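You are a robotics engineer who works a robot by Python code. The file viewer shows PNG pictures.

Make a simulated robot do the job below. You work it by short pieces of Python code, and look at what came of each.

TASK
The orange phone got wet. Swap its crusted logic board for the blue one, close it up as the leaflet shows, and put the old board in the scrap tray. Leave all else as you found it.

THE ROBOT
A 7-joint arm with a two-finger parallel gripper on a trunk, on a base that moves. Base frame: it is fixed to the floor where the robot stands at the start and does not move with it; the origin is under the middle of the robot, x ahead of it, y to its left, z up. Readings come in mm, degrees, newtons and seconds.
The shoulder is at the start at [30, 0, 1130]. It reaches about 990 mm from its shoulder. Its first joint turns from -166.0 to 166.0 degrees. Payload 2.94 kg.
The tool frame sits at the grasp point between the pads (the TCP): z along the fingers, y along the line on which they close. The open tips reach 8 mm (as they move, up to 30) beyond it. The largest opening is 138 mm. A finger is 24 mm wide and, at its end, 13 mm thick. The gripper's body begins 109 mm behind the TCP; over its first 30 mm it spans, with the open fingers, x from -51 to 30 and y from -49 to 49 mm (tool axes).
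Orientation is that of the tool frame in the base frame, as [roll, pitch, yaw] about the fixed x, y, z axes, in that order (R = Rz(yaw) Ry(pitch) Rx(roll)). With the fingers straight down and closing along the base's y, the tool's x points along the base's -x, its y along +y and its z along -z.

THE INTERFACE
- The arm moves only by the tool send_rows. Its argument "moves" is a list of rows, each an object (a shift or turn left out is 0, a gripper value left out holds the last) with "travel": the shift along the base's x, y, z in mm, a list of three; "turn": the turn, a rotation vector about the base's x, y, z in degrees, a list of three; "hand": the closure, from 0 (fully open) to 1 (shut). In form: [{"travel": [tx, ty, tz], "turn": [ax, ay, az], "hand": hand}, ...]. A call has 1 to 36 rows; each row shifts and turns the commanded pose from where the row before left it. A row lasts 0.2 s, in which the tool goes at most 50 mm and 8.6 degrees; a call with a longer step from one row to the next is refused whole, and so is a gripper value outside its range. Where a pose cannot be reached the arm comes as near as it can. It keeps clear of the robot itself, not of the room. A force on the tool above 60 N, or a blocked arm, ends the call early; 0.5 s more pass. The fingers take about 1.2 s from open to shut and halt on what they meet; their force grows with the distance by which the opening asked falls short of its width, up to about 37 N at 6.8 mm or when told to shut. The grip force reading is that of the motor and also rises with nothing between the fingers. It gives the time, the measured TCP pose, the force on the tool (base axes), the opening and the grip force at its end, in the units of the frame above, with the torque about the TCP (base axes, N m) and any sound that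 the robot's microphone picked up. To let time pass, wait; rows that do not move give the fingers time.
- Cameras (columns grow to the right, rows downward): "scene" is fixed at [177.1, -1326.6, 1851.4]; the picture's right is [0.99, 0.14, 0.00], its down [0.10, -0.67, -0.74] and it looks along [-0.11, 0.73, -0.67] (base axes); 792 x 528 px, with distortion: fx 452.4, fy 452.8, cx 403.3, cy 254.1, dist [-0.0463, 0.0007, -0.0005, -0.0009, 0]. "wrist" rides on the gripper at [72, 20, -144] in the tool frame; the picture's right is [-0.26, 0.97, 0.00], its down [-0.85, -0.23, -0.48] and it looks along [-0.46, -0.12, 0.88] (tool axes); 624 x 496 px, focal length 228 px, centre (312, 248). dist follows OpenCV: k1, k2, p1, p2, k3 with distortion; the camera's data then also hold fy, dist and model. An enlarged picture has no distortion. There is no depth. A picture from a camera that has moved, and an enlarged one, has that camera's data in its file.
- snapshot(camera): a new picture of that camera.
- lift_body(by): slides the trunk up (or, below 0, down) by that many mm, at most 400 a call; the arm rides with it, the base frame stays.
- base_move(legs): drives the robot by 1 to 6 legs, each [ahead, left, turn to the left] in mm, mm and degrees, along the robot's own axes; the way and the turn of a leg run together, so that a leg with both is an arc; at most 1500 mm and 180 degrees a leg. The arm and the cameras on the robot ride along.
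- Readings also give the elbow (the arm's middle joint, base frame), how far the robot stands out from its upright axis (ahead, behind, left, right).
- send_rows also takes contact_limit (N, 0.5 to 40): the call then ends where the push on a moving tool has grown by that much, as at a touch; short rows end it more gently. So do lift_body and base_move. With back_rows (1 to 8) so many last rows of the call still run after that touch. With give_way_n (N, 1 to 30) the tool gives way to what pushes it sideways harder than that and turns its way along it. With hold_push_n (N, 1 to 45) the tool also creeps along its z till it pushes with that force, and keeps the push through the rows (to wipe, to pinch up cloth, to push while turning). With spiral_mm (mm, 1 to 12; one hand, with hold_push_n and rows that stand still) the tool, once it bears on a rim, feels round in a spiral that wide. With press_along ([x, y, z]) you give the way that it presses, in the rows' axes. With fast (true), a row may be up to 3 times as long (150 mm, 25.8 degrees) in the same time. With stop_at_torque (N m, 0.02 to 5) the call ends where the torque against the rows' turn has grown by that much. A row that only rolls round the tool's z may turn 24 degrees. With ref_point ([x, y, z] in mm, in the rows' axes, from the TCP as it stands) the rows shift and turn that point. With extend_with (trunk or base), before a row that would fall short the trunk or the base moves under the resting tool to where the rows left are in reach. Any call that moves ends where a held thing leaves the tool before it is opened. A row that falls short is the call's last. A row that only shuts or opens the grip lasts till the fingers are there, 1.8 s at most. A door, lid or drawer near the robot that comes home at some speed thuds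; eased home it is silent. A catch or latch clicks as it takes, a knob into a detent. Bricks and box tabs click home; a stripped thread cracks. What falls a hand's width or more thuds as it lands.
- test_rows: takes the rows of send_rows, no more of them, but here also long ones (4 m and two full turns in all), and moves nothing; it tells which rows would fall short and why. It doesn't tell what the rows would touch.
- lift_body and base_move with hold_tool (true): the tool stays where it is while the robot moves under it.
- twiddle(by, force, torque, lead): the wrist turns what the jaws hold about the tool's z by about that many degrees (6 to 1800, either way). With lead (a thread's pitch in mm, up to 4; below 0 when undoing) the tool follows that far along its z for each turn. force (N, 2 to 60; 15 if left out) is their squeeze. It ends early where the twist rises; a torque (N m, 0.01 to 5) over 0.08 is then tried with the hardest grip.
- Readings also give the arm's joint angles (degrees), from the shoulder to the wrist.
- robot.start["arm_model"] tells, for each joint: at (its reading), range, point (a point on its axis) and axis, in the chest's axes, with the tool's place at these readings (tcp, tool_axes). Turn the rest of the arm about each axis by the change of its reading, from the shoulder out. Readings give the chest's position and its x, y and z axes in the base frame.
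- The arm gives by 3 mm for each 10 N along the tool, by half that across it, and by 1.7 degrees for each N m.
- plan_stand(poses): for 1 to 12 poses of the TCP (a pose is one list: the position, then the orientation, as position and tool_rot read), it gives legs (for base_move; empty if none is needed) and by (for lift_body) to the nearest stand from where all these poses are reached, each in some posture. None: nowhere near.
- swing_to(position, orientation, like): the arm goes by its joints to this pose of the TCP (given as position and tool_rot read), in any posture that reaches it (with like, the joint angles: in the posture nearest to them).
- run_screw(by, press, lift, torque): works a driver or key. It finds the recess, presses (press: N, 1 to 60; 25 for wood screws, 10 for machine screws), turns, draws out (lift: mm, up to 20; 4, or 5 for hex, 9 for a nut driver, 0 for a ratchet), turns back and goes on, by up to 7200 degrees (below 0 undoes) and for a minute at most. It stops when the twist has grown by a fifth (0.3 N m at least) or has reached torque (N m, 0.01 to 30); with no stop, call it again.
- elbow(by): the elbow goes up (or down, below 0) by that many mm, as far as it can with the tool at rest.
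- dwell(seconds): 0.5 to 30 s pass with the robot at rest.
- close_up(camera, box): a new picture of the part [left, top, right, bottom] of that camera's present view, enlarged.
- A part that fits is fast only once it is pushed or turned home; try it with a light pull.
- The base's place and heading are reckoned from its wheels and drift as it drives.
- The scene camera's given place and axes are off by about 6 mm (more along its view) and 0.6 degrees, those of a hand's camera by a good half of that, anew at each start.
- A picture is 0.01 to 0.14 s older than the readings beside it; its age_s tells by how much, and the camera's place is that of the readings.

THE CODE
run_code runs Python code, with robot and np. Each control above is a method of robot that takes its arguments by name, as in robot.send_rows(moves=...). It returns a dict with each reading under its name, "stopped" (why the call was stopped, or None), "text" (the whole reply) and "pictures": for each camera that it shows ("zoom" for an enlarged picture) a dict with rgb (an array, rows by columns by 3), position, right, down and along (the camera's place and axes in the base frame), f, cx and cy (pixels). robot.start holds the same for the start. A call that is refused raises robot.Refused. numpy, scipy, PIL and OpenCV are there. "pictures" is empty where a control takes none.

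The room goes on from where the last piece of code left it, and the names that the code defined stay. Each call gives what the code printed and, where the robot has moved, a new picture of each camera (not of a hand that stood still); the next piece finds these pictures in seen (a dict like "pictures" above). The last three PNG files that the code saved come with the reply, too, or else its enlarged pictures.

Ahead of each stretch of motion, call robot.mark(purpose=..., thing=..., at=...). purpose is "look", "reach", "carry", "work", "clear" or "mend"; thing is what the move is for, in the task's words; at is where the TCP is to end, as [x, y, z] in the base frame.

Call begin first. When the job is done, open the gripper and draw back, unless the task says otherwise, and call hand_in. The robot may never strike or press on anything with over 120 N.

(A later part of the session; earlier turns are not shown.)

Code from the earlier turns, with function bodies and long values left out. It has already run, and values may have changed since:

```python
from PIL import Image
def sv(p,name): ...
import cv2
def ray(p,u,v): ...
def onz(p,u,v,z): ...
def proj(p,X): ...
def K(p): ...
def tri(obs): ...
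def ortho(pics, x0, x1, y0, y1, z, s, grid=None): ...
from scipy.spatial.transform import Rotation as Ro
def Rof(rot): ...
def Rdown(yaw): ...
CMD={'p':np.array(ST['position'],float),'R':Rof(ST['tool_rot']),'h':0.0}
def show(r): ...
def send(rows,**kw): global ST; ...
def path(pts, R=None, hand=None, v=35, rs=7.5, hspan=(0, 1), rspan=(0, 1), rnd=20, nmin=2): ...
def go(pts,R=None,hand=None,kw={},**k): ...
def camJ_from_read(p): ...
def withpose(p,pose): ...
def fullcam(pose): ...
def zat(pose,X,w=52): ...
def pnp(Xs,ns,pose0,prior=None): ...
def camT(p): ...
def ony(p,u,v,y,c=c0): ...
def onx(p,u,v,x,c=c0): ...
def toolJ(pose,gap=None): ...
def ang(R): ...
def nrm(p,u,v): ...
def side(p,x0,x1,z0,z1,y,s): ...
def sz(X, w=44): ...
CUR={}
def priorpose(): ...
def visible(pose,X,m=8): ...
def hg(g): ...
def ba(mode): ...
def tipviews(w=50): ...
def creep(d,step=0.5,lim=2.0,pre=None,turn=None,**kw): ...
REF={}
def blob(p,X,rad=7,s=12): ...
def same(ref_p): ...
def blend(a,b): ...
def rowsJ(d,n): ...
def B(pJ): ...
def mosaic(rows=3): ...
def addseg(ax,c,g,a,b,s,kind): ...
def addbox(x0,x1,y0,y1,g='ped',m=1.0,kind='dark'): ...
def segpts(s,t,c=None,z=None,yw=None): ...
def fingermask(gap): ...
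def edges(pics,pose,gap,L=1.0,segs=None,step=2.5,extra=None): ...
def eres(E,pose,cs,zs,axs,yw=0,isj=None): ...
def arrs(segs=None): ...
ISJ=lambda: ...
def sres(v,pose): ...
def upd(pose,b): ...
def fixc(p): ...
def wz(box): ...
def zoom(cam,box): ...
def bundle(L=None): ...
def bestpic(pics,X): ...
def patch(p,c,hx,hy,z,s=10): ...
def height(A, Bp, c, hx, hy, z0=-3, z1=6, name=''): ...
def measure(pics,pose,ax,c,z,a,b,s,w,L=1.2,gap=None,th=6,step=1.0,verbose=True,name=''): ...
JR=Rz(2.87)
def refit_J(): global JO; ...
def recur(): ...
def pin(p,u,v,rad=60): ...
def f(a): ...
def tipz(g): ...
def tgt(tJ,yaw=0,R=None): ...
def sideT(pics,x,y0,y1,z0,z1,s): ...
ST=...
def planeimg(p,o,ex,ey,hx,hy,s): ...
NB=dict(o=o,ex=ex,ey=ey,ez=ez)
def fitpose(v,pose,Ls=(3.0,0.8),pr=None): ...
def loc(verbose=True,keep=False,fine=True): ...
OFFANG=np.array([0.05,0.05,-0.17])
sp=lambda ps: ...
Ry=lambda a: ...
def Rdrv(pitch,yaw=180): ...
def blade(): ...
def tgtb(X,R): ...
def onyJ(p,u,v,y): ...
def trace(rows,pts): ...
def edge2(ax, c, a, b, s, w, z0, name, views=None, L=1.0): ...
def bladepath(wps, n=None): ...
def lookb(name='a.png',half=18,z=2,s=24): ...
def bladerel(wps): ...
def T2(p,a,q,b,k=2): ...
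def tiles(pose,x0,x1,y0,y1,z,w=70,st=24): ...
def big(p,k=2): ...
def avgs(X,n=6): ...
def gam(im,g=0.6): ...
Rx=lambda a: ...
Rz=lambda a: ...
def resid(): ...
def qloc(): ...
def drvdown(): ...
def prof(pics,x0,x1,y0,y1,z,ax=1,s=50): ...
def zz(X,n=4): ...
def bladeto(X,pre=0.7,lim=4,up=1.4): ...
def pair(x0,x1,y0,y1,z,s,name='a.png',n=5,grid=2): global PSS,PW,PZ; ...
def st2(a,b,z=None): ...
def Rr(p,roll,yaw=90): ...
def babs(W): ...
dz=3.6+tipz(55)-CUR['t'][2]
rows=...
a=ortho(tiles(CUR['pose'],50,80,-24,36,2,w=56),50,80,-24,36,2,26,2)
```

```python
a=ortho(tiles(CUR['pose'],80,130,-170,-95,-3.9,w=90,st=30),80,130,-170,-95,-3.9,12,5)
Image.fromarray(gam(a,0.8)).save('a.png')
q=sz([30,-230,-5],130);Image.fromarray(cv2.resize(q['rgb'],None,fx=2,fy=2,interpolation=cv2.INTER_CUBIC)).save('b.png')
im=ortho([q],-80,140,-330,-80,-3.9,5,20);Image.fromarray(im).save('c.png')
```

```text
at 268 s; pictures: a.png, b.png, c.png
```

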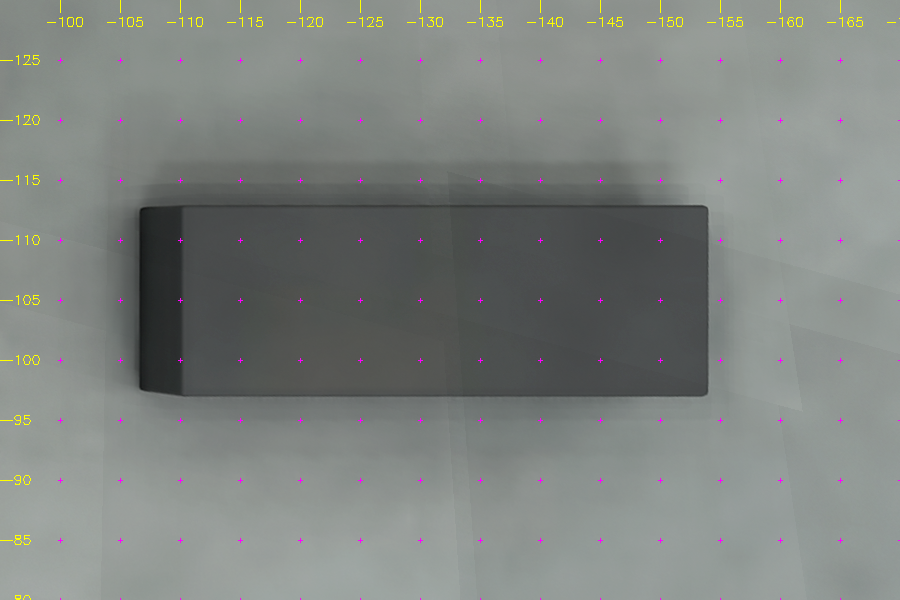

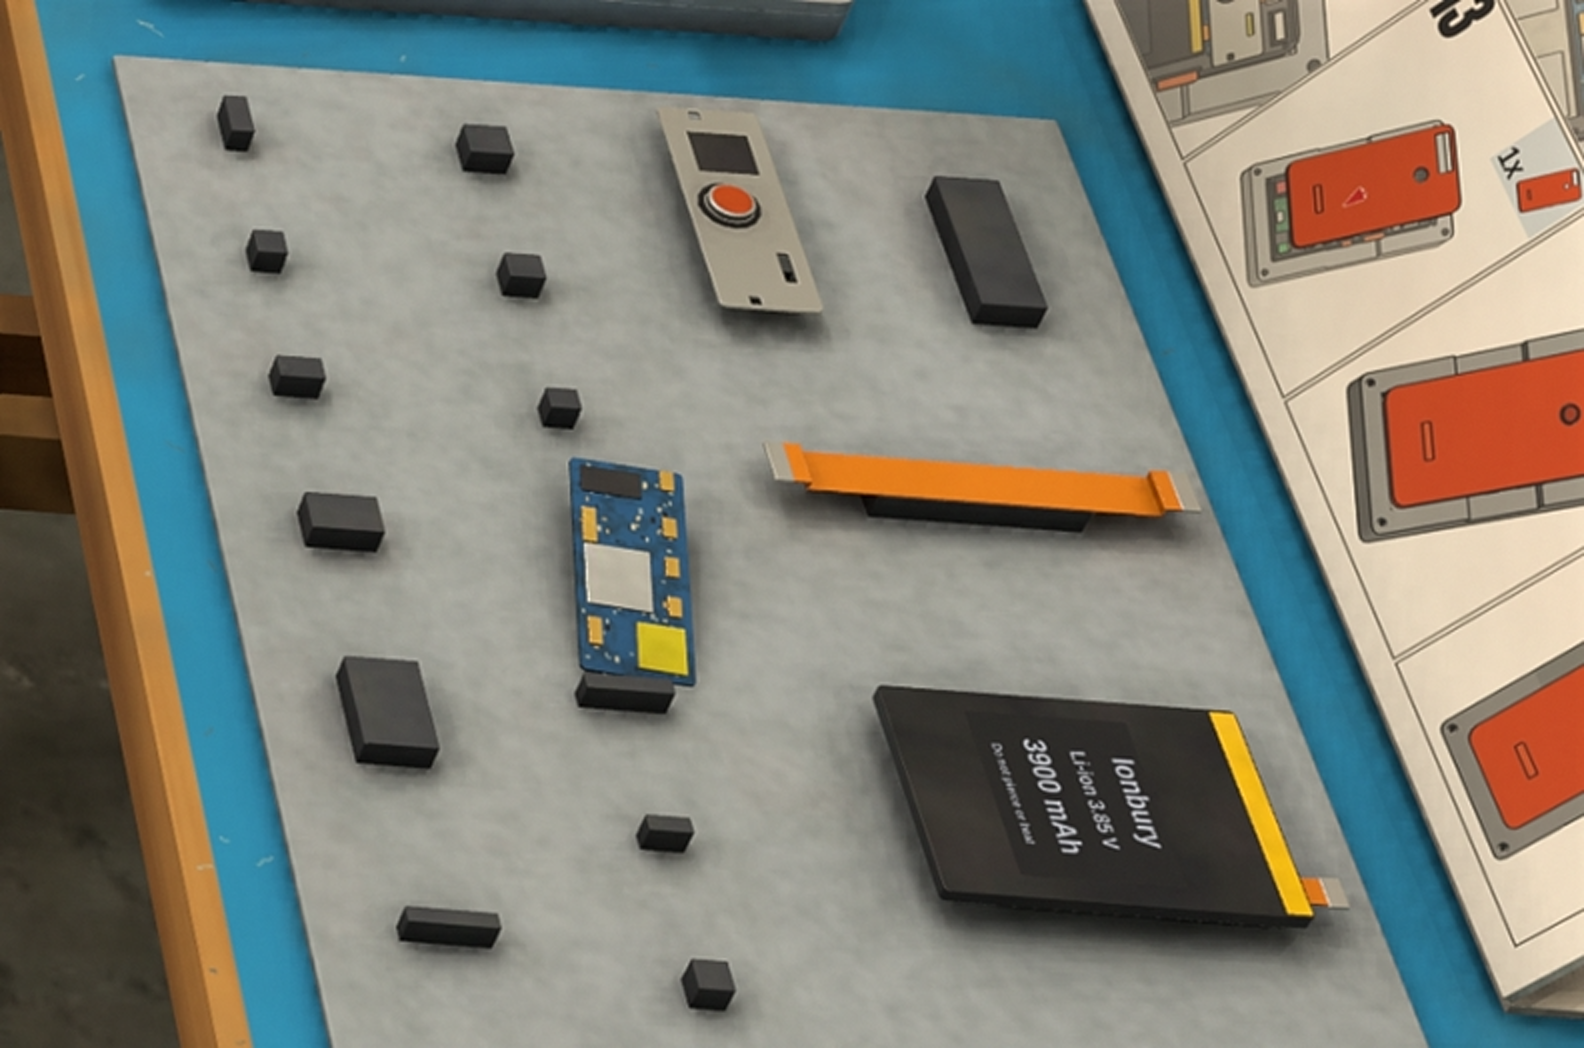

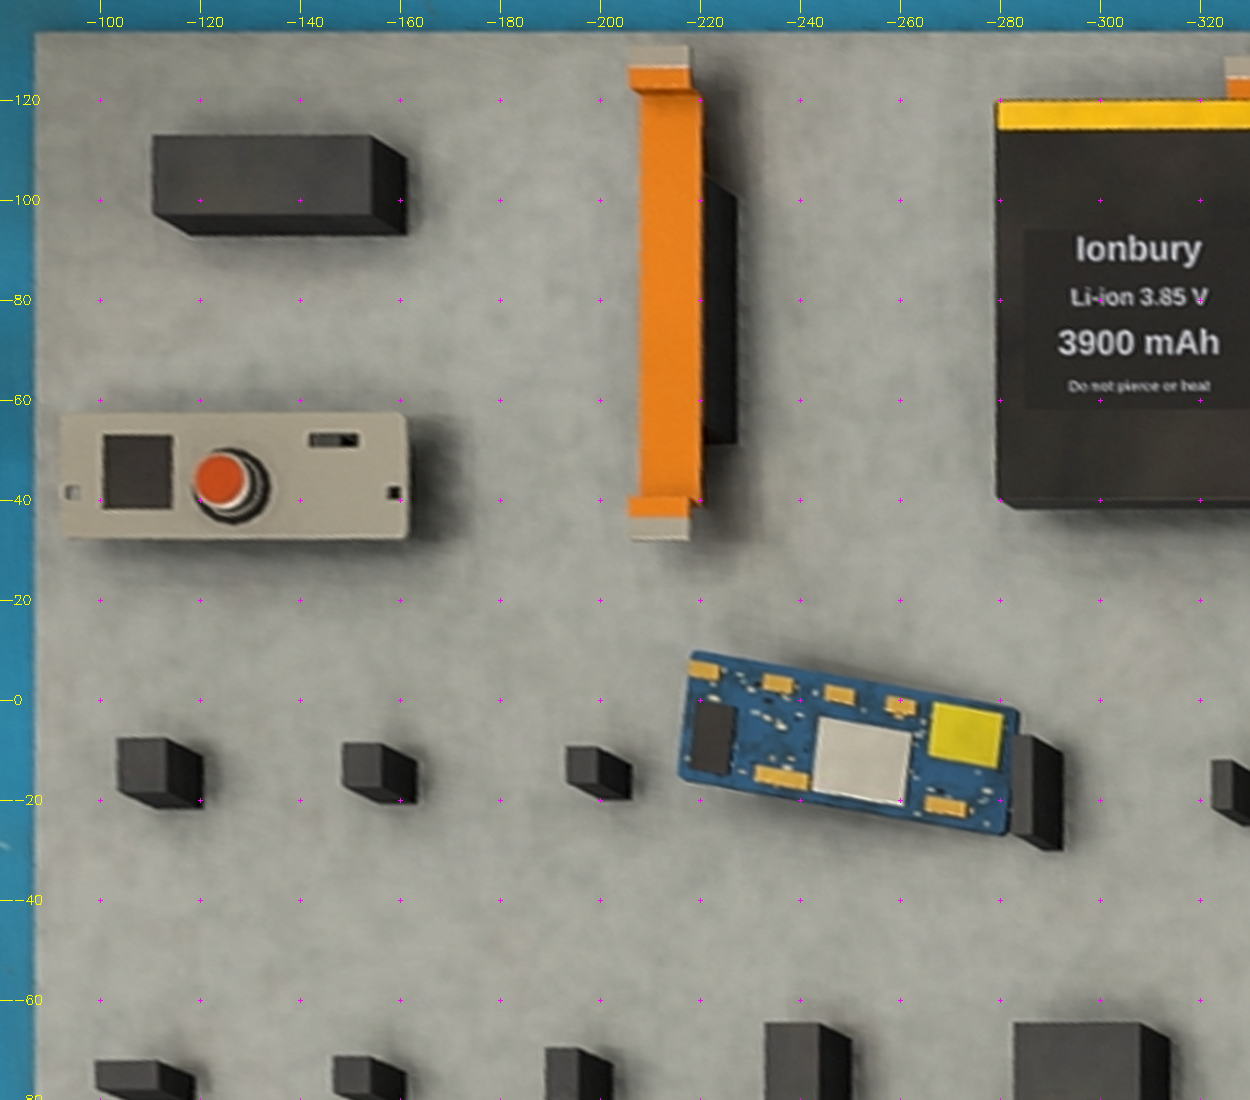

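```python
OBc=np.array([48.5,-0.3,2.26]);OBL=CUR['R'].T@(OBc-CUR['t']);print(OBL)
def RyJ(a): return Ro.from_euler('y',a,degrees=True).as_matrix()
p0=CMD['p'].copy()
robot.mark(purpose='carry',thing='old logic board',at=(p0+JR@np.array([-12,0,20])).tolist())
rows=rowsJ([-0.3,0,1.3],2)+rowsJ([-7.5,0,1.0],4)+rowsJ([-3,0,4],2)+rowsJ([-1,0,12],2)+[{}]
send(rows,contact_limit=4)
qloc()
pair(16,80,-40,40,8,9)
```

```text
[ 7.591 -0.149 29.44 ]
t 270.2 pos [641.6, -187.7, 914.4] rot [-179.9, -0.2, 2.7] F [-0.1, 0.5, 0.5] M [0.01, 0.01, -0.03] gap 56.1 grip 12.2 stop None | cmd [ 640.556 -188.162  914.624]
   >> joints allow a turn about the tool's z of: [360.0, -40.0]
edges 143 med 0.037 inl 0.99 scr 3 TCP [29.022 -1.161 49.407] ang [ -0.331  -0.222 179.879] tip [29.125 -1.092 21.408] | read-vis [ 0.67  -0.349 -1.047] [-0.041  0.011 -0.049] cmd-vis [-0.396 -0.758 -0.823] [-0.091  0.261 -0.049]
at 270 s; pictures: scene, wrist, a.png
```

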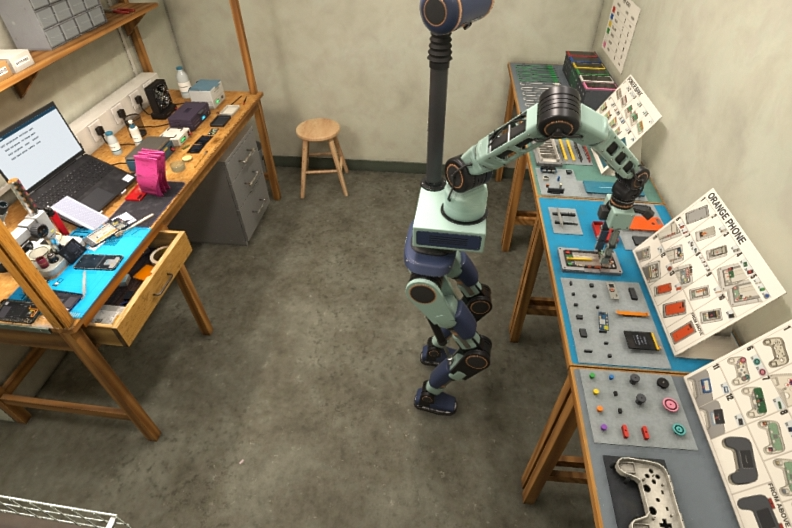

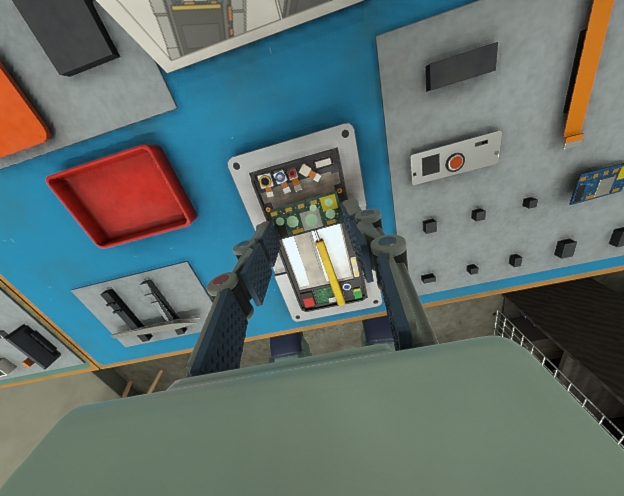

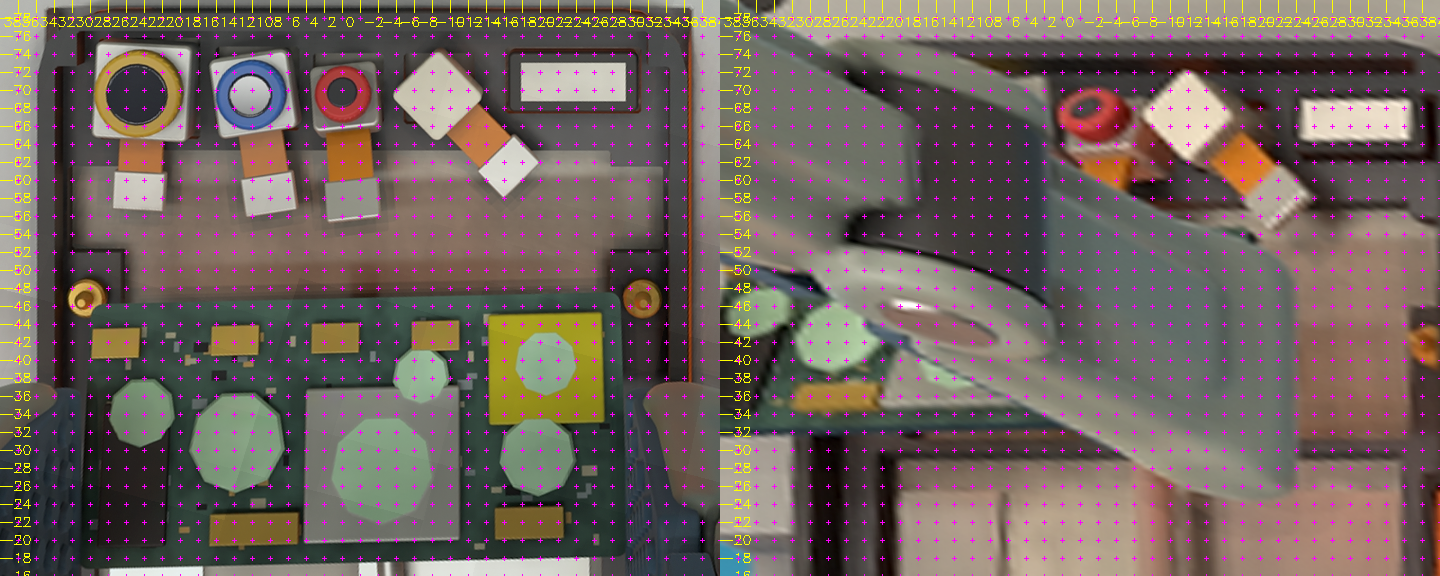

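```python
Rt=RyJ(-16.5)@Rdown(180)
tt=np.array([105,-132,-3.4+3.0])-Rt@OBL
p,R=tgt(tt,R=Rt)
rows=path([CMD['p']+JR@np.array([15,-30,22]),p+[0,0,30],p],R,v=32,rnd=30,rspan=(0.05,0.85))+[{}]
print(robot.test_rows(moves=rows)['text'][:200],len(rows))
robot.mark(purpose='carry',thing='old logic board',at=(p-[0,0,3]).tolist())
send(rows)
qloc();print(CUR['t']+CUR['R']@OBL)
pair(82,128,-170,-94,0,11)
```

```text
every row is in reach 10
t 272.5 pos [708.3, -314.6, 893.7] rot [180.0, -16.6, 2.6] F [0.4, 0.6, -0.2] M [0.01, -0.02, 0.02] gap 56.1 grip 12.7 stop None | cmd [ 707.377 -315.965  890.889]
   >> joints allow a turn about the tool's z of: [360.0, -20.0]
edges 59 med 0.028 inl 0.85 scr 2 TCP [  89.529 -131.485   26.842] ang [-26.146   0.018 177.847] tip [  97.587 -131.508    0.027] | read-vis [ 0.425 -0.105  0.818] [-0.023  0.127 -0.029] cmd-vis [-0.565 -1.422 -1.993] [0.027 0.276 0.071]
[ 105.273 -131.391    0.832]
at 272 s; pictures: scene, wrist, a.png
```

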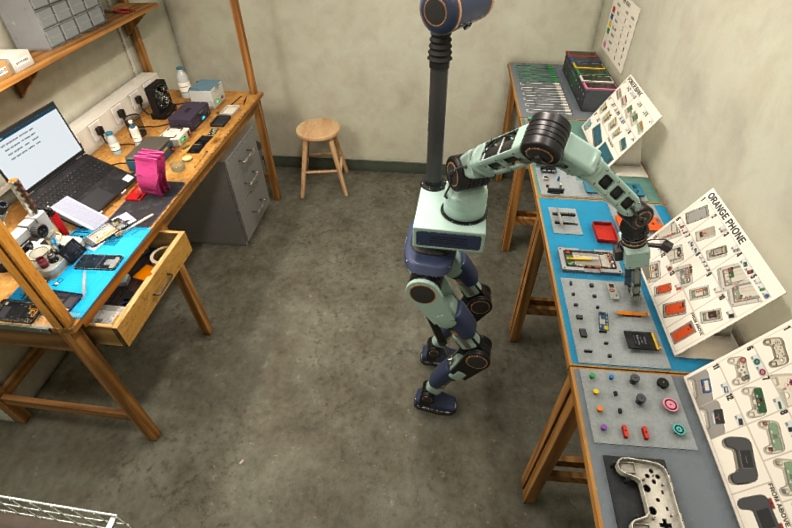

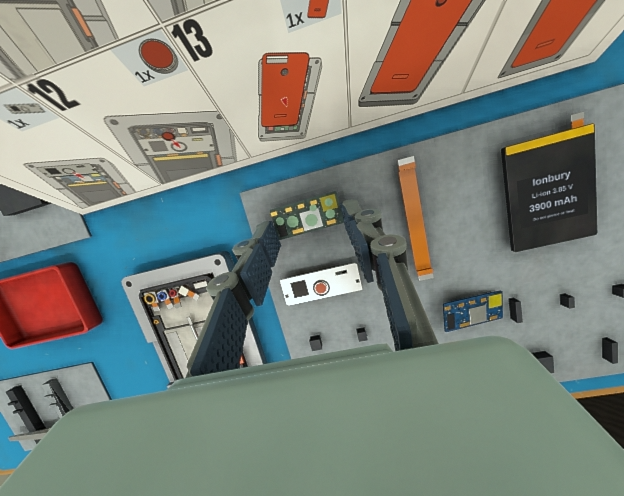

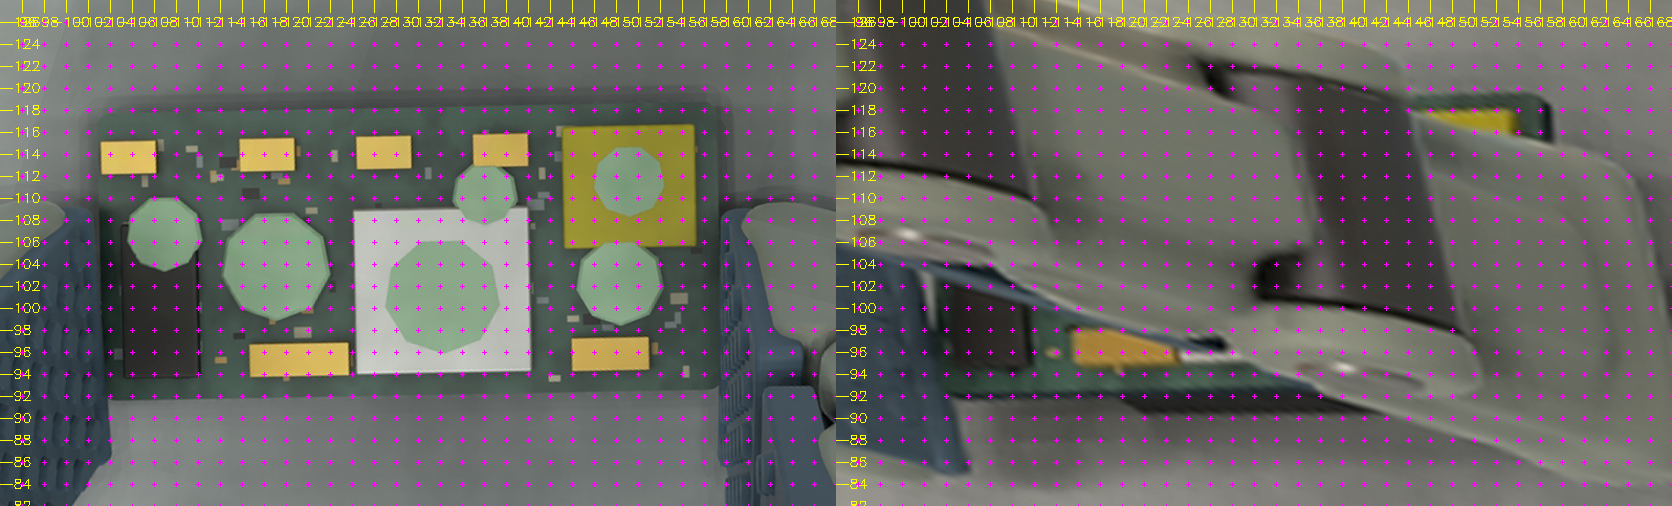

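```python
send(rowsJ([0,0,-2.4],2)+rowsJ([0,0,-2.8],5)+[{}],contact_limit=2.5)
qloc();print(CUR['t']+CUR['R']@OBL)
REF['old']=dict(t=CUR['t'].copy(),R=CUR['R'].copy(),cmd=CMD['p'].copy(),cR=CMD['R'].copy(),c=CUR['t']+CUR['R']@OBL)
a=ortho(tiles(CUR['pose'],-30,16,-292,-208,-4,w=70,st=30),-30,16,-292,-208,-4,14,4)
Image.fromarray(gam(a,0.8)).save('a.png');print(NB)
```

```text
t 273.7 pos [708.2, -315.9, 889.3] rot [-179.9, -16.6, 2.6] F [0.5, -0.4, 0.7] M [0.04, 0.02, 0.02] gap 56.1 grip 12.4 stop stopped in row 4: the force on the tool changed by as much as was asked; the commanded pose now lies on the row's line, as far along as the tool got | cmd [ 708.2 -315.9  889.3]
   >> joints allow a turn about the tool's z of: [360.0, -20.0]
   >> stopped in row 4: the force on the tool changed by as much as was asked; the commanded pose now lies on the row's line, as far along as the tool got
edges 55 med 0.024 inl 0.80 scr 1 TCP [  89.415 -131.718   24.688] ang [-26.229   0.507 177.814] tip [  97.498 -131.893   -2.118] | read-vis [ 0.375 -1.165 -1.428] [0.379 0.181 0.064] cmd-vis [ 0.375 -1.165 -1.428] [0.333 0.332 0.135]
edges 55 med 0.023 inl 0.80 scr 1 TCP [  89.412 -131.728   24.689] ang [-26.236   0.503 177.813] tip [  97.498 -131.901   -2.117] | read-vis [ 0.377 -1.156 -1.429] [0.376 0.185 0.063] cmd-vis [ 0.377 -1.156 -1.429] [0.331 0.336 0.134]
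edges 55 med 0.025 inl 0.76 scr 1 TCP [  89.417 -131.724   24.69 ] ang [-26.225   0.507 177.815] tip [  97.499 -131.898   -2.116] | read-vis [ 0.373 -1.16  -1.43 ] [0.378 0.178 0.064] cmd-vis [ 0.373 -1.16  -1.43 ] [0.333 0.329 0.135]
[ 105.184 -131.786   -1.305]
{'o': array([  -8.492, -249.646,   -4.395]), 'ex': array([ 0.995, -0.098, -0.001]), 'ey': array([0.095, 0.968, 0.232]), 'ez': array([-0.022, -0.231,  0.973])}
at 274 s; pictures: scene, wrist, a.png
```

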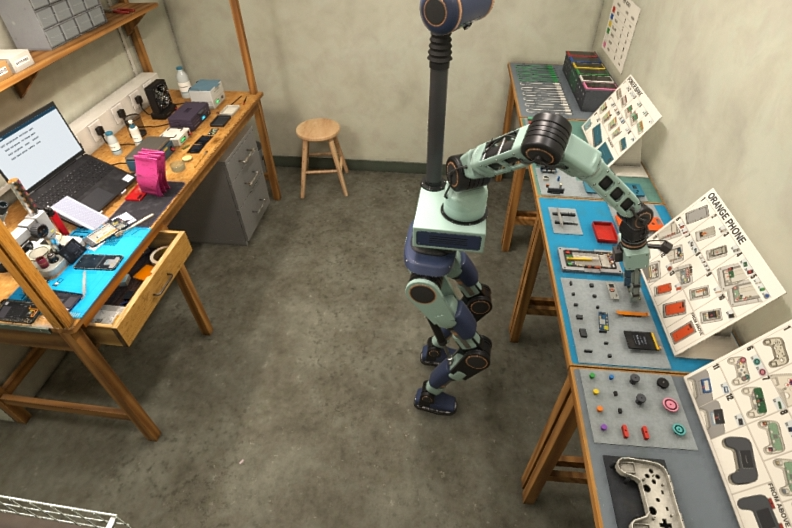

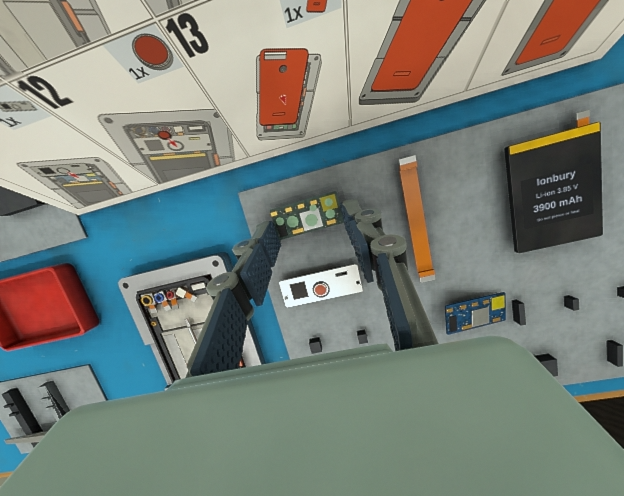

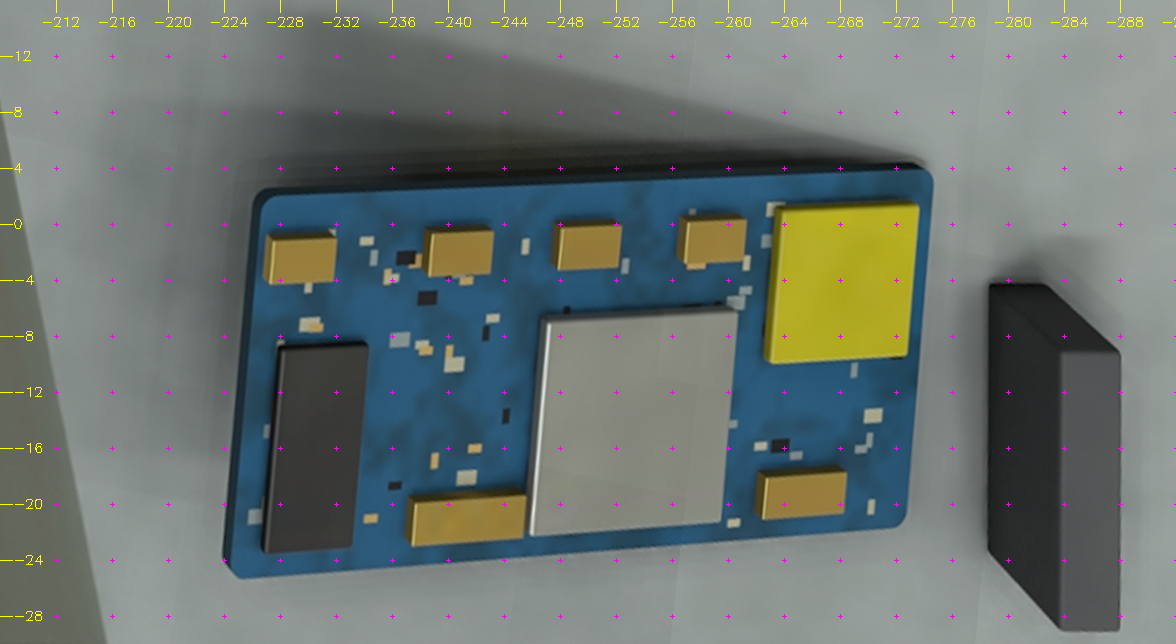

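```python
send(rowsJ([0,0,-1.6],3)+[{},{},{}],contact_limit=4)
qloc();print(CUR['t']+CUR['R']@OBL)
sv(sz([105,-132,-4],26),'a.png')
```

```text
t 275.1 pos [708.7, -315.8, 889.2] rot [-179.9, -16.7, 2.6] F [0.8, 0.5, 3.6] M [0.08, -0.03, 0.02] gap 56.1 grip 12.3 stop None | cmd [ 708.2 -315.9  887.7]
   >> mean force: [1.13, 0.08, 2.32]
   >> joints allow a turn about the tool's z of: [360.0, -20.0]
edges 52 med 0.018 inl 0.79 scr 1 TCP [  89.953 -131.487   24.574] ang [-26.306   0.464 177.779] tip [  98.061 -131.65    -2.225] | read-vis [ 0.34  -1.322 -1.414] [0.347 0.133 0.083] cmd-vis [-0.164 -1.397 -2.914] [0.302 0.383 0.154]
edges 52 med 0.021 inl 0.79 scr 1 TCP [  89.95  -131.489   24.575] ang [-26.313   0.463 177.778] tip [  98.06  -131.652   -2.223] | read-vis [ 0.344 -1.32  -1.415] [0.347 0.138 0.084] cmd-vis [-0.161 -1.395 -2.915] [0.302 0.388 0.154]
edges 52 med 0.019 inl 0.79 scr 1 TCP [  89.953 -131.497   24.574] ang [-26.309   0.46  177.778] tip [  98.062 -131.659   -2.225] | read-vis [ 0.34  -1.312 -1.414] [0.345 0.135 0.084] cmd-vis [-0.164 -1.387 -2.914] [0.3   0.386 0.155]
[ 105.746 -131.549   -1.406]
at 275 s; pictures: scene, wrist, a.png
```

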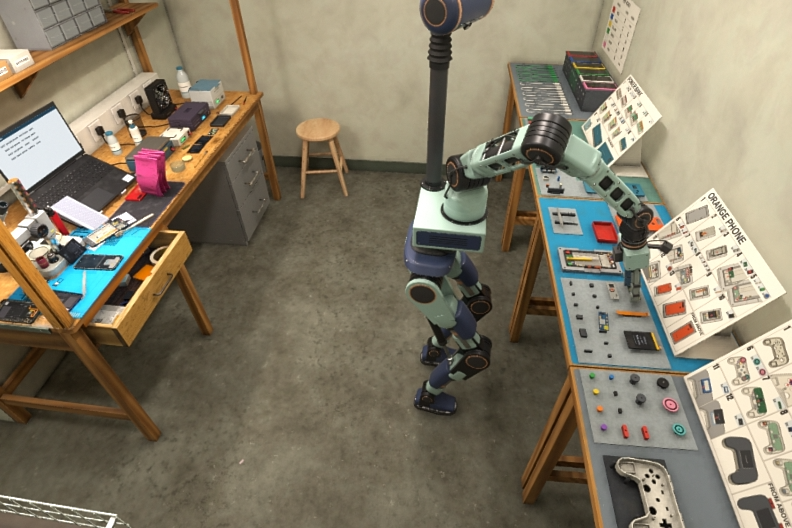

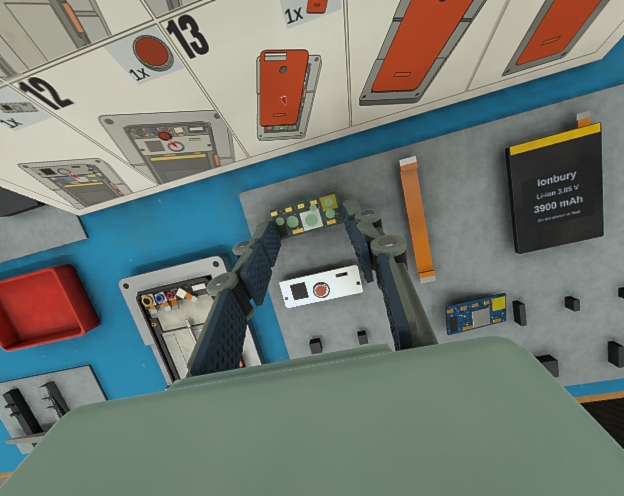

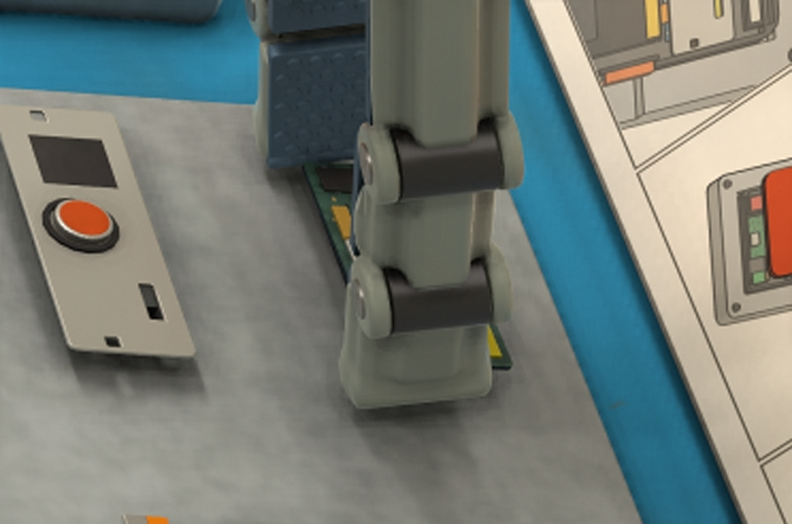

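```python
REF['old']=dict(t=CUR['t'].copy(),R=CUR['R'].copy(),cmd=CMD['p'].copy(),cR=CMD['R'].copy(),pos=ST['position'])
q=sz([-55,-280,-5],80)
im=ortho([q],-105,15,-375,-205,-3.9,8,10);Image.fromarray(im).save('a.png')
```

```text
at 275 s; pictures: a.png
```

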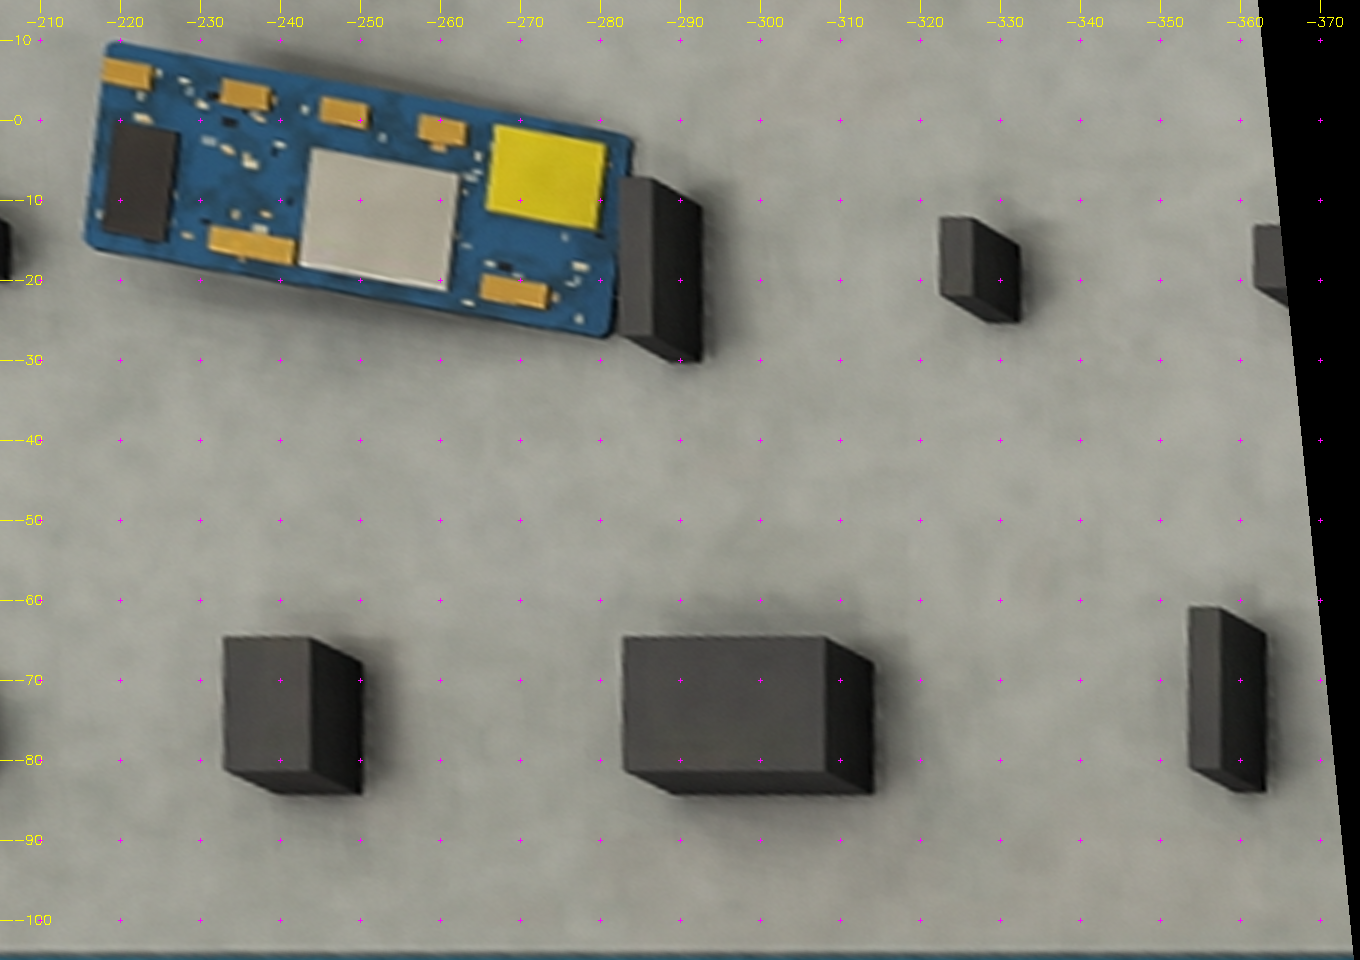

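```python
def tgt0(tJ,RJ): return B(np.array(tJ,float)+[-0.4,-1.2,-1.0]), JR@Ro.from_rotvec(OFFANG,degrees=True).as_matrix()@RJ
U,_,Vt=np.linalg.svd(np.c_[-NB['ey'],-NB['ex'],-NB['ez']]);RN=U@Vt
tN=NB['o']+3*NB['ey']+(tipz(26)-3.8)*NB['ez']
robot.mark(purpose='clear',thing='old logic board',at=(CMD['p']+[0,0,25]).tolist())
send([dict(travel=[0,0,0.6],hand=hg(64)),{}])
p,R=tgt0(tN+8*NB['ez'],RN)
rows=path([CMD['p']+JR@np.array([-4,0,34]),p+JR@(30*NB['ez']),p],R,hand=hg(37),v=30,rnd=28,rspan=(0.15,0.9),hspan=(0.3,0.8))+[{}]
print(robot.test_rows(moves=rows)['text'][:200],len(rows))
robot.mark(purpose='reach',thing='blue logic board',at=tgt0(tN,RN)[0].tolist())
send(rows)
qloc()
Image.fromarray(tipviews(70)).save('a.png')
sv(sz(NB['o'],40),'b.png')
```

```text
t 275.9 pos [709.0, -315.8, 887.8] rot [-179.8, -16.7, 2.6] F [-0.4, -0.4, -0.8] M [0.02, -0.01, -0.03] gap 64.3 grip 0.0 stop None | cmd [ 708.2 -315.9  888.3]
   >> joints allow a turn about the tool's z of: [360.0, -20.0]
every row is in reach 28
t 281.5 pos [615.9, -442.4, 893.4] rot [179.9, 13.7, -93.1] F [0.1, -0.7, -0.5] M [-0.01, -0.01, 0.01] gap 36.7 grip 0.0 stop None | cmd [ 615.351 -443.213  892.653]
   >> joints allow a turn about the tool's z of: [340.0, -90.0]
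edges 66 med 0.018 inl 0.94 scr 0 TCP [  -8.528 -254.636   27.57 ] ang [ 10.131 -10.985  83.741] tip [  -7.917 -247.965   -0.032] | read-vis [-0.201  0.032 -0.211] [ 0.056 -0.05  -0.133] cmd-vis [-0.79  -0.752 -0.958] [-0.164 -0.034  0.029]
at 282 s; pictures: scene, wrist, a.png, b.png
```

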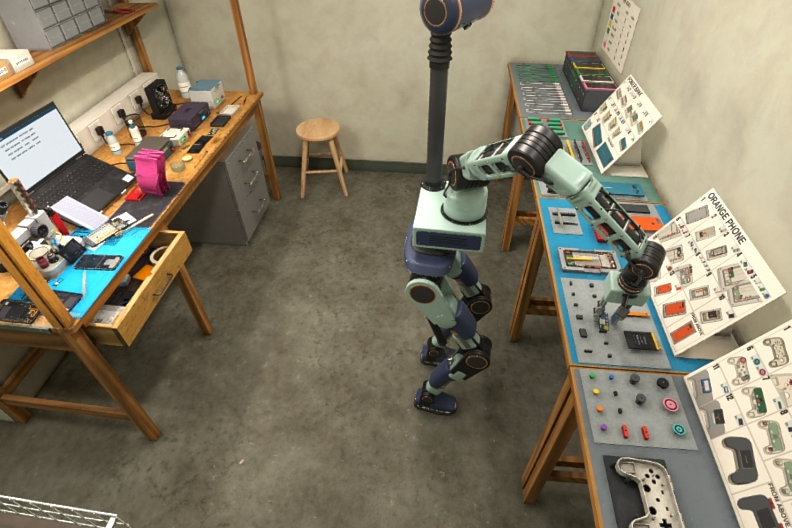

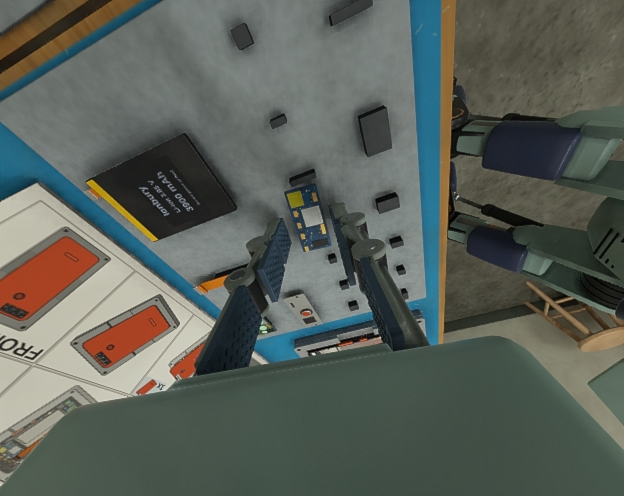

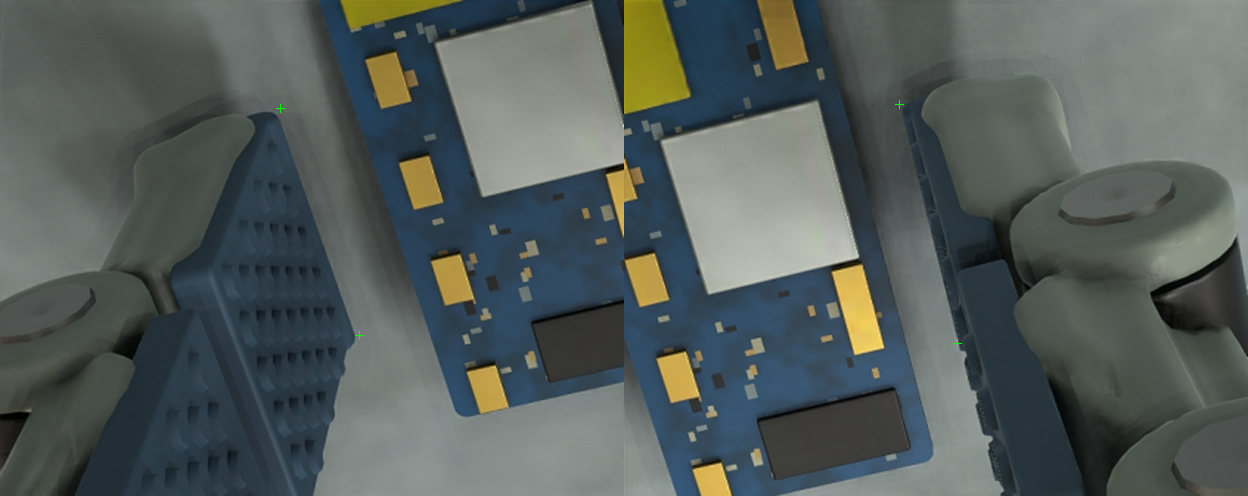

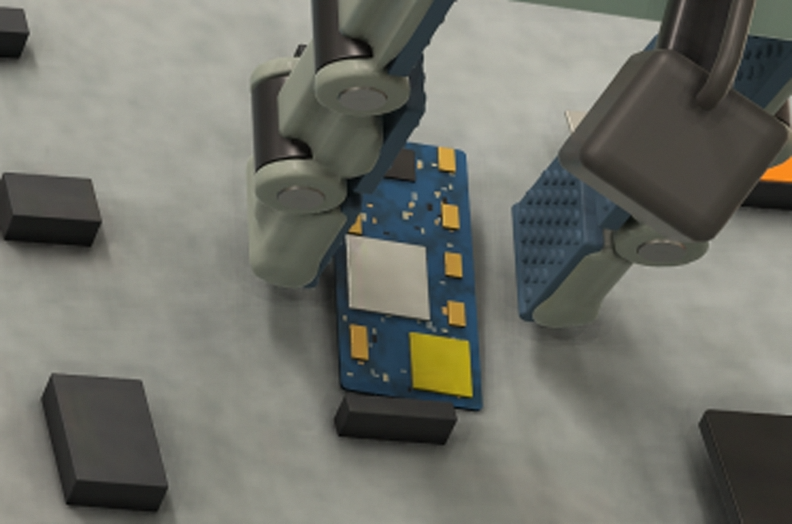

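```python
d=tN-CUR['t'];print(d)
rows=rowsJ(d,5)+[{}]
send(rows,contact_limit=4)
rows=[dict(hand=hg(g)) for g in (32,28.5,25.5,22.6)]+[{},{}]
send(rows)
qloc()
Image.fromarray(tipviews(70)).save('a.png')
sv(sz(NB['o'],40),'b.png')
```

```text
[-0.213  2.298 -7.739]
t 282.9 pos [615.4, -439.2, 885.9] rot [180.0, 13.6, -93.1] F [0.2, 0.2, -0.3] M [-0.04, -0.03, 0.0] gap 36.7 grip 0.1 stop None | cmd [ 615.023 -440.928  884.914]
   >> joints allow a turn about the tool's z of: [340.0, -90.0]
t 284.7 pos [615.4, -439.2, 885.9] rot [180.0, 13.6, -93.1] F [-0.6, -0.5, -0.2] M [0.04, 0.01, 0.0] gap 26.1 grip 15.8 stop None | cmd [ 615.023 -440.928  884.914]
   >> mean force: [-0.05, 0.04, -0.16]
   >> joints allow a turn about the tool's z of: [340.0, -90.0]
edges 65 med 0.018 inl 0.97 scr 0 TCP [  -8.676 -251.581   19.742] ang [ 10.091 -10.968  83.751] tip [  -8.068 -245.023   -7.471] | read-vis [-0.392  0.198  0.118] [-0.016 -0.123 -0.162] cmd-vis [-0.855 -1.509 -0.867] [-0.126 -0.02   0.024]
at 285 s; pictures: scene, wrist, a.png, b.png
```

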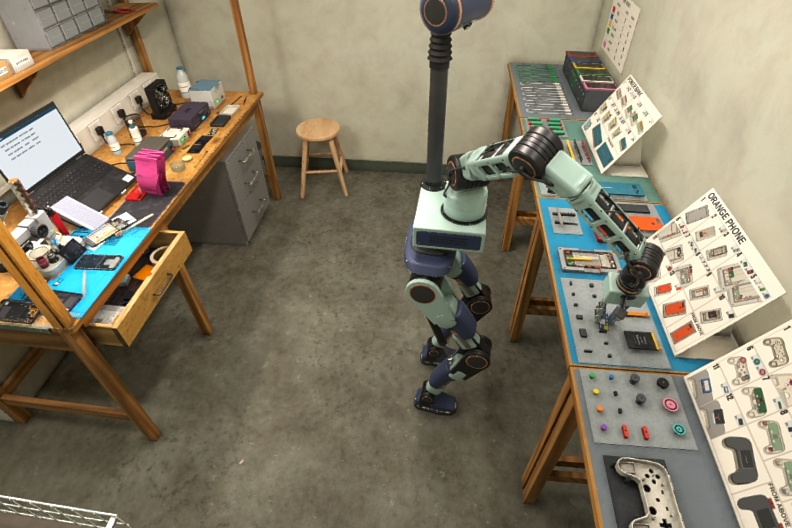

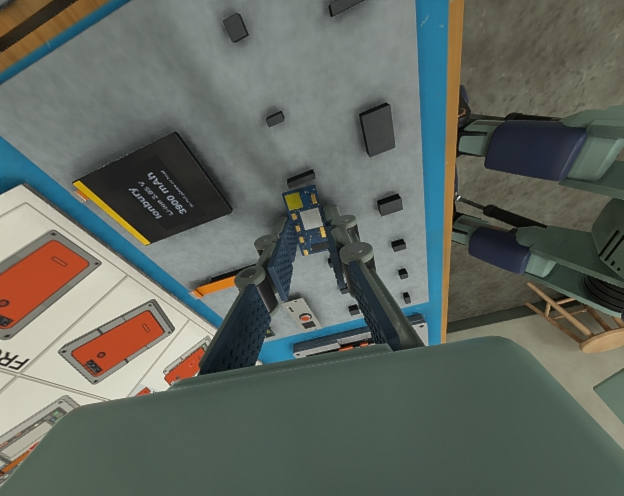

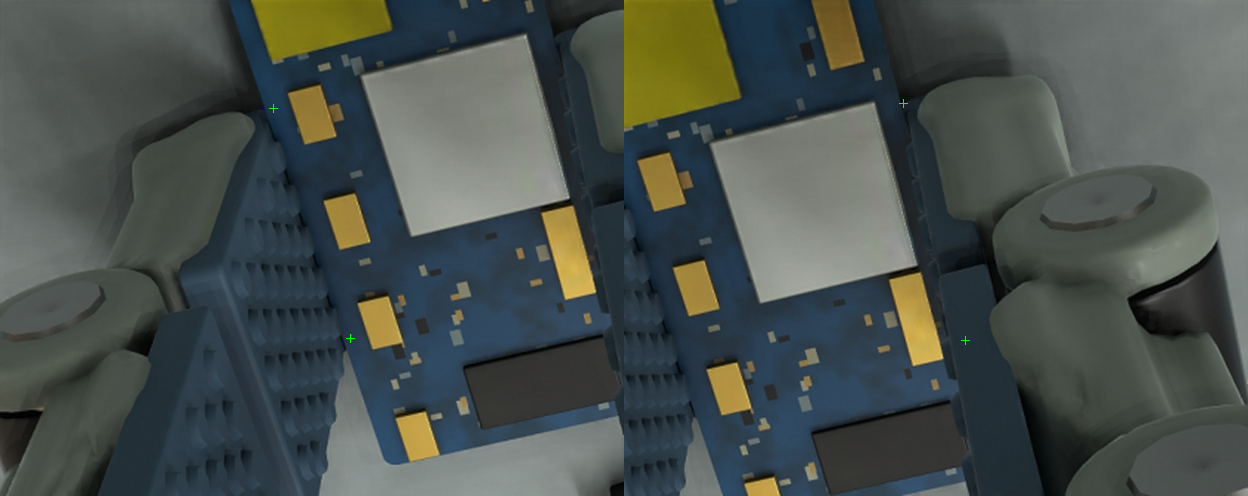

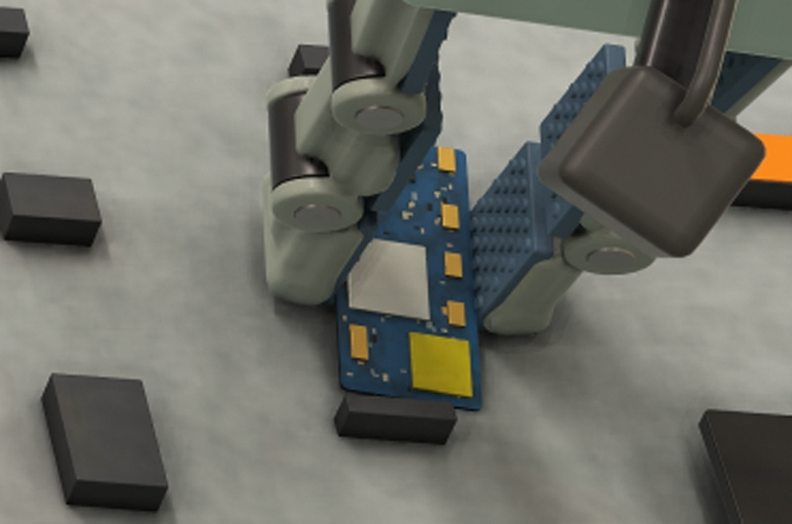

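```python
NBL=CUR['R'].T@(NB['o']-CUR['t']);print(NBL)
def rowto(p,R): return {'travel':(p-CMD['p']).tolist(),'turn':Ro.from_matrix(R@CMD['R'].T).as_rotvec(degrees=True).tolist()}
for yw in (0,-8):
    Rz_=Ro.from_euler('z',yw,degrees=True).as_matrix()
    R1=Rdown(90+yw);p1,Q1=tgt0(np.array([-73,-296,-2.9])-R1@NBL,R1)
    R2=Rz_@RyJ(-18.5)@Rdown(180);p2,Q2=tgt0(np.array([-73,-296,-3.4])-R2@OBL,R2)
    rows=[rowto(p1+[0,0,20],Q1),{'travel':(p2-p1-[0,0,20]).tolist(),'turn':Ro.from_matrix(Q2@Q1.T).as_rotvec(degrees=True).tolist()}]
    print(yw,robot.test_rows(moves=rows)['text'][:600])
print(ST['joint angles'],[j['range'] for j in robot.start['arm_model']['joints']] if 'joints' in robot.start['arm_model'] else robot.start['arm_model'])
```

```text
[ 3.788 -0.04  23.917]
0 would fall short: row 2 (row 2: joint 7 at its end (1 is at the shoulder); short by 1.0 mm and 3.0 degrees; another posture of the arm reaches the last pose; with extend_with the robot looks for a place from which the rows are in reach)
-8 every row is in reach
[66.1, 49.1, 37.3, 91.6, -19.6, 55.8, -112.1] {'at': [-0.7, 8.89, 11.32, 113.4, -2.06, 57.89, 12.99], 'range': [[-164.0, 164.0], [-84.0, 118.0], [-147.0, 147.0], [2.0, 147.0], [-164.0, 164.0], [-115.0, 115.0], [-172.0, 172.0]], 'point': [[30.0, 0.0, -140.0], [30.0, 0.0, 0.0], [46.7, 0.2, 106.7], [118.7, 7.8, 350.5], [229.1, 32.0, 319.9], [425.6, 77.3, 193.4], [425.6, 77.3, 123.4]], 'axis': [[0.0, 0.0, -1.0], [-0.0123, 0.9999, 0.0], [0.1546, 0.0019, 0.988], [-0.206, 0.9781, 0.0304], [0.8254, 0.1904, -0.5315], [-0.2248, 0.9744, -0.0001], [0.0, -0.0001, -1.0]], 'slides': [False, False, False, False, False, False, False], 'tcp': [425.6, 77.3, -78.6], 'tool_axes': [[-1.0, 0.0, 0.0], [0.0, 1.0, -0.0001], [0.0, -0.0001, -1.0]]}
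at 285 s; pictures: scene, wrist
```

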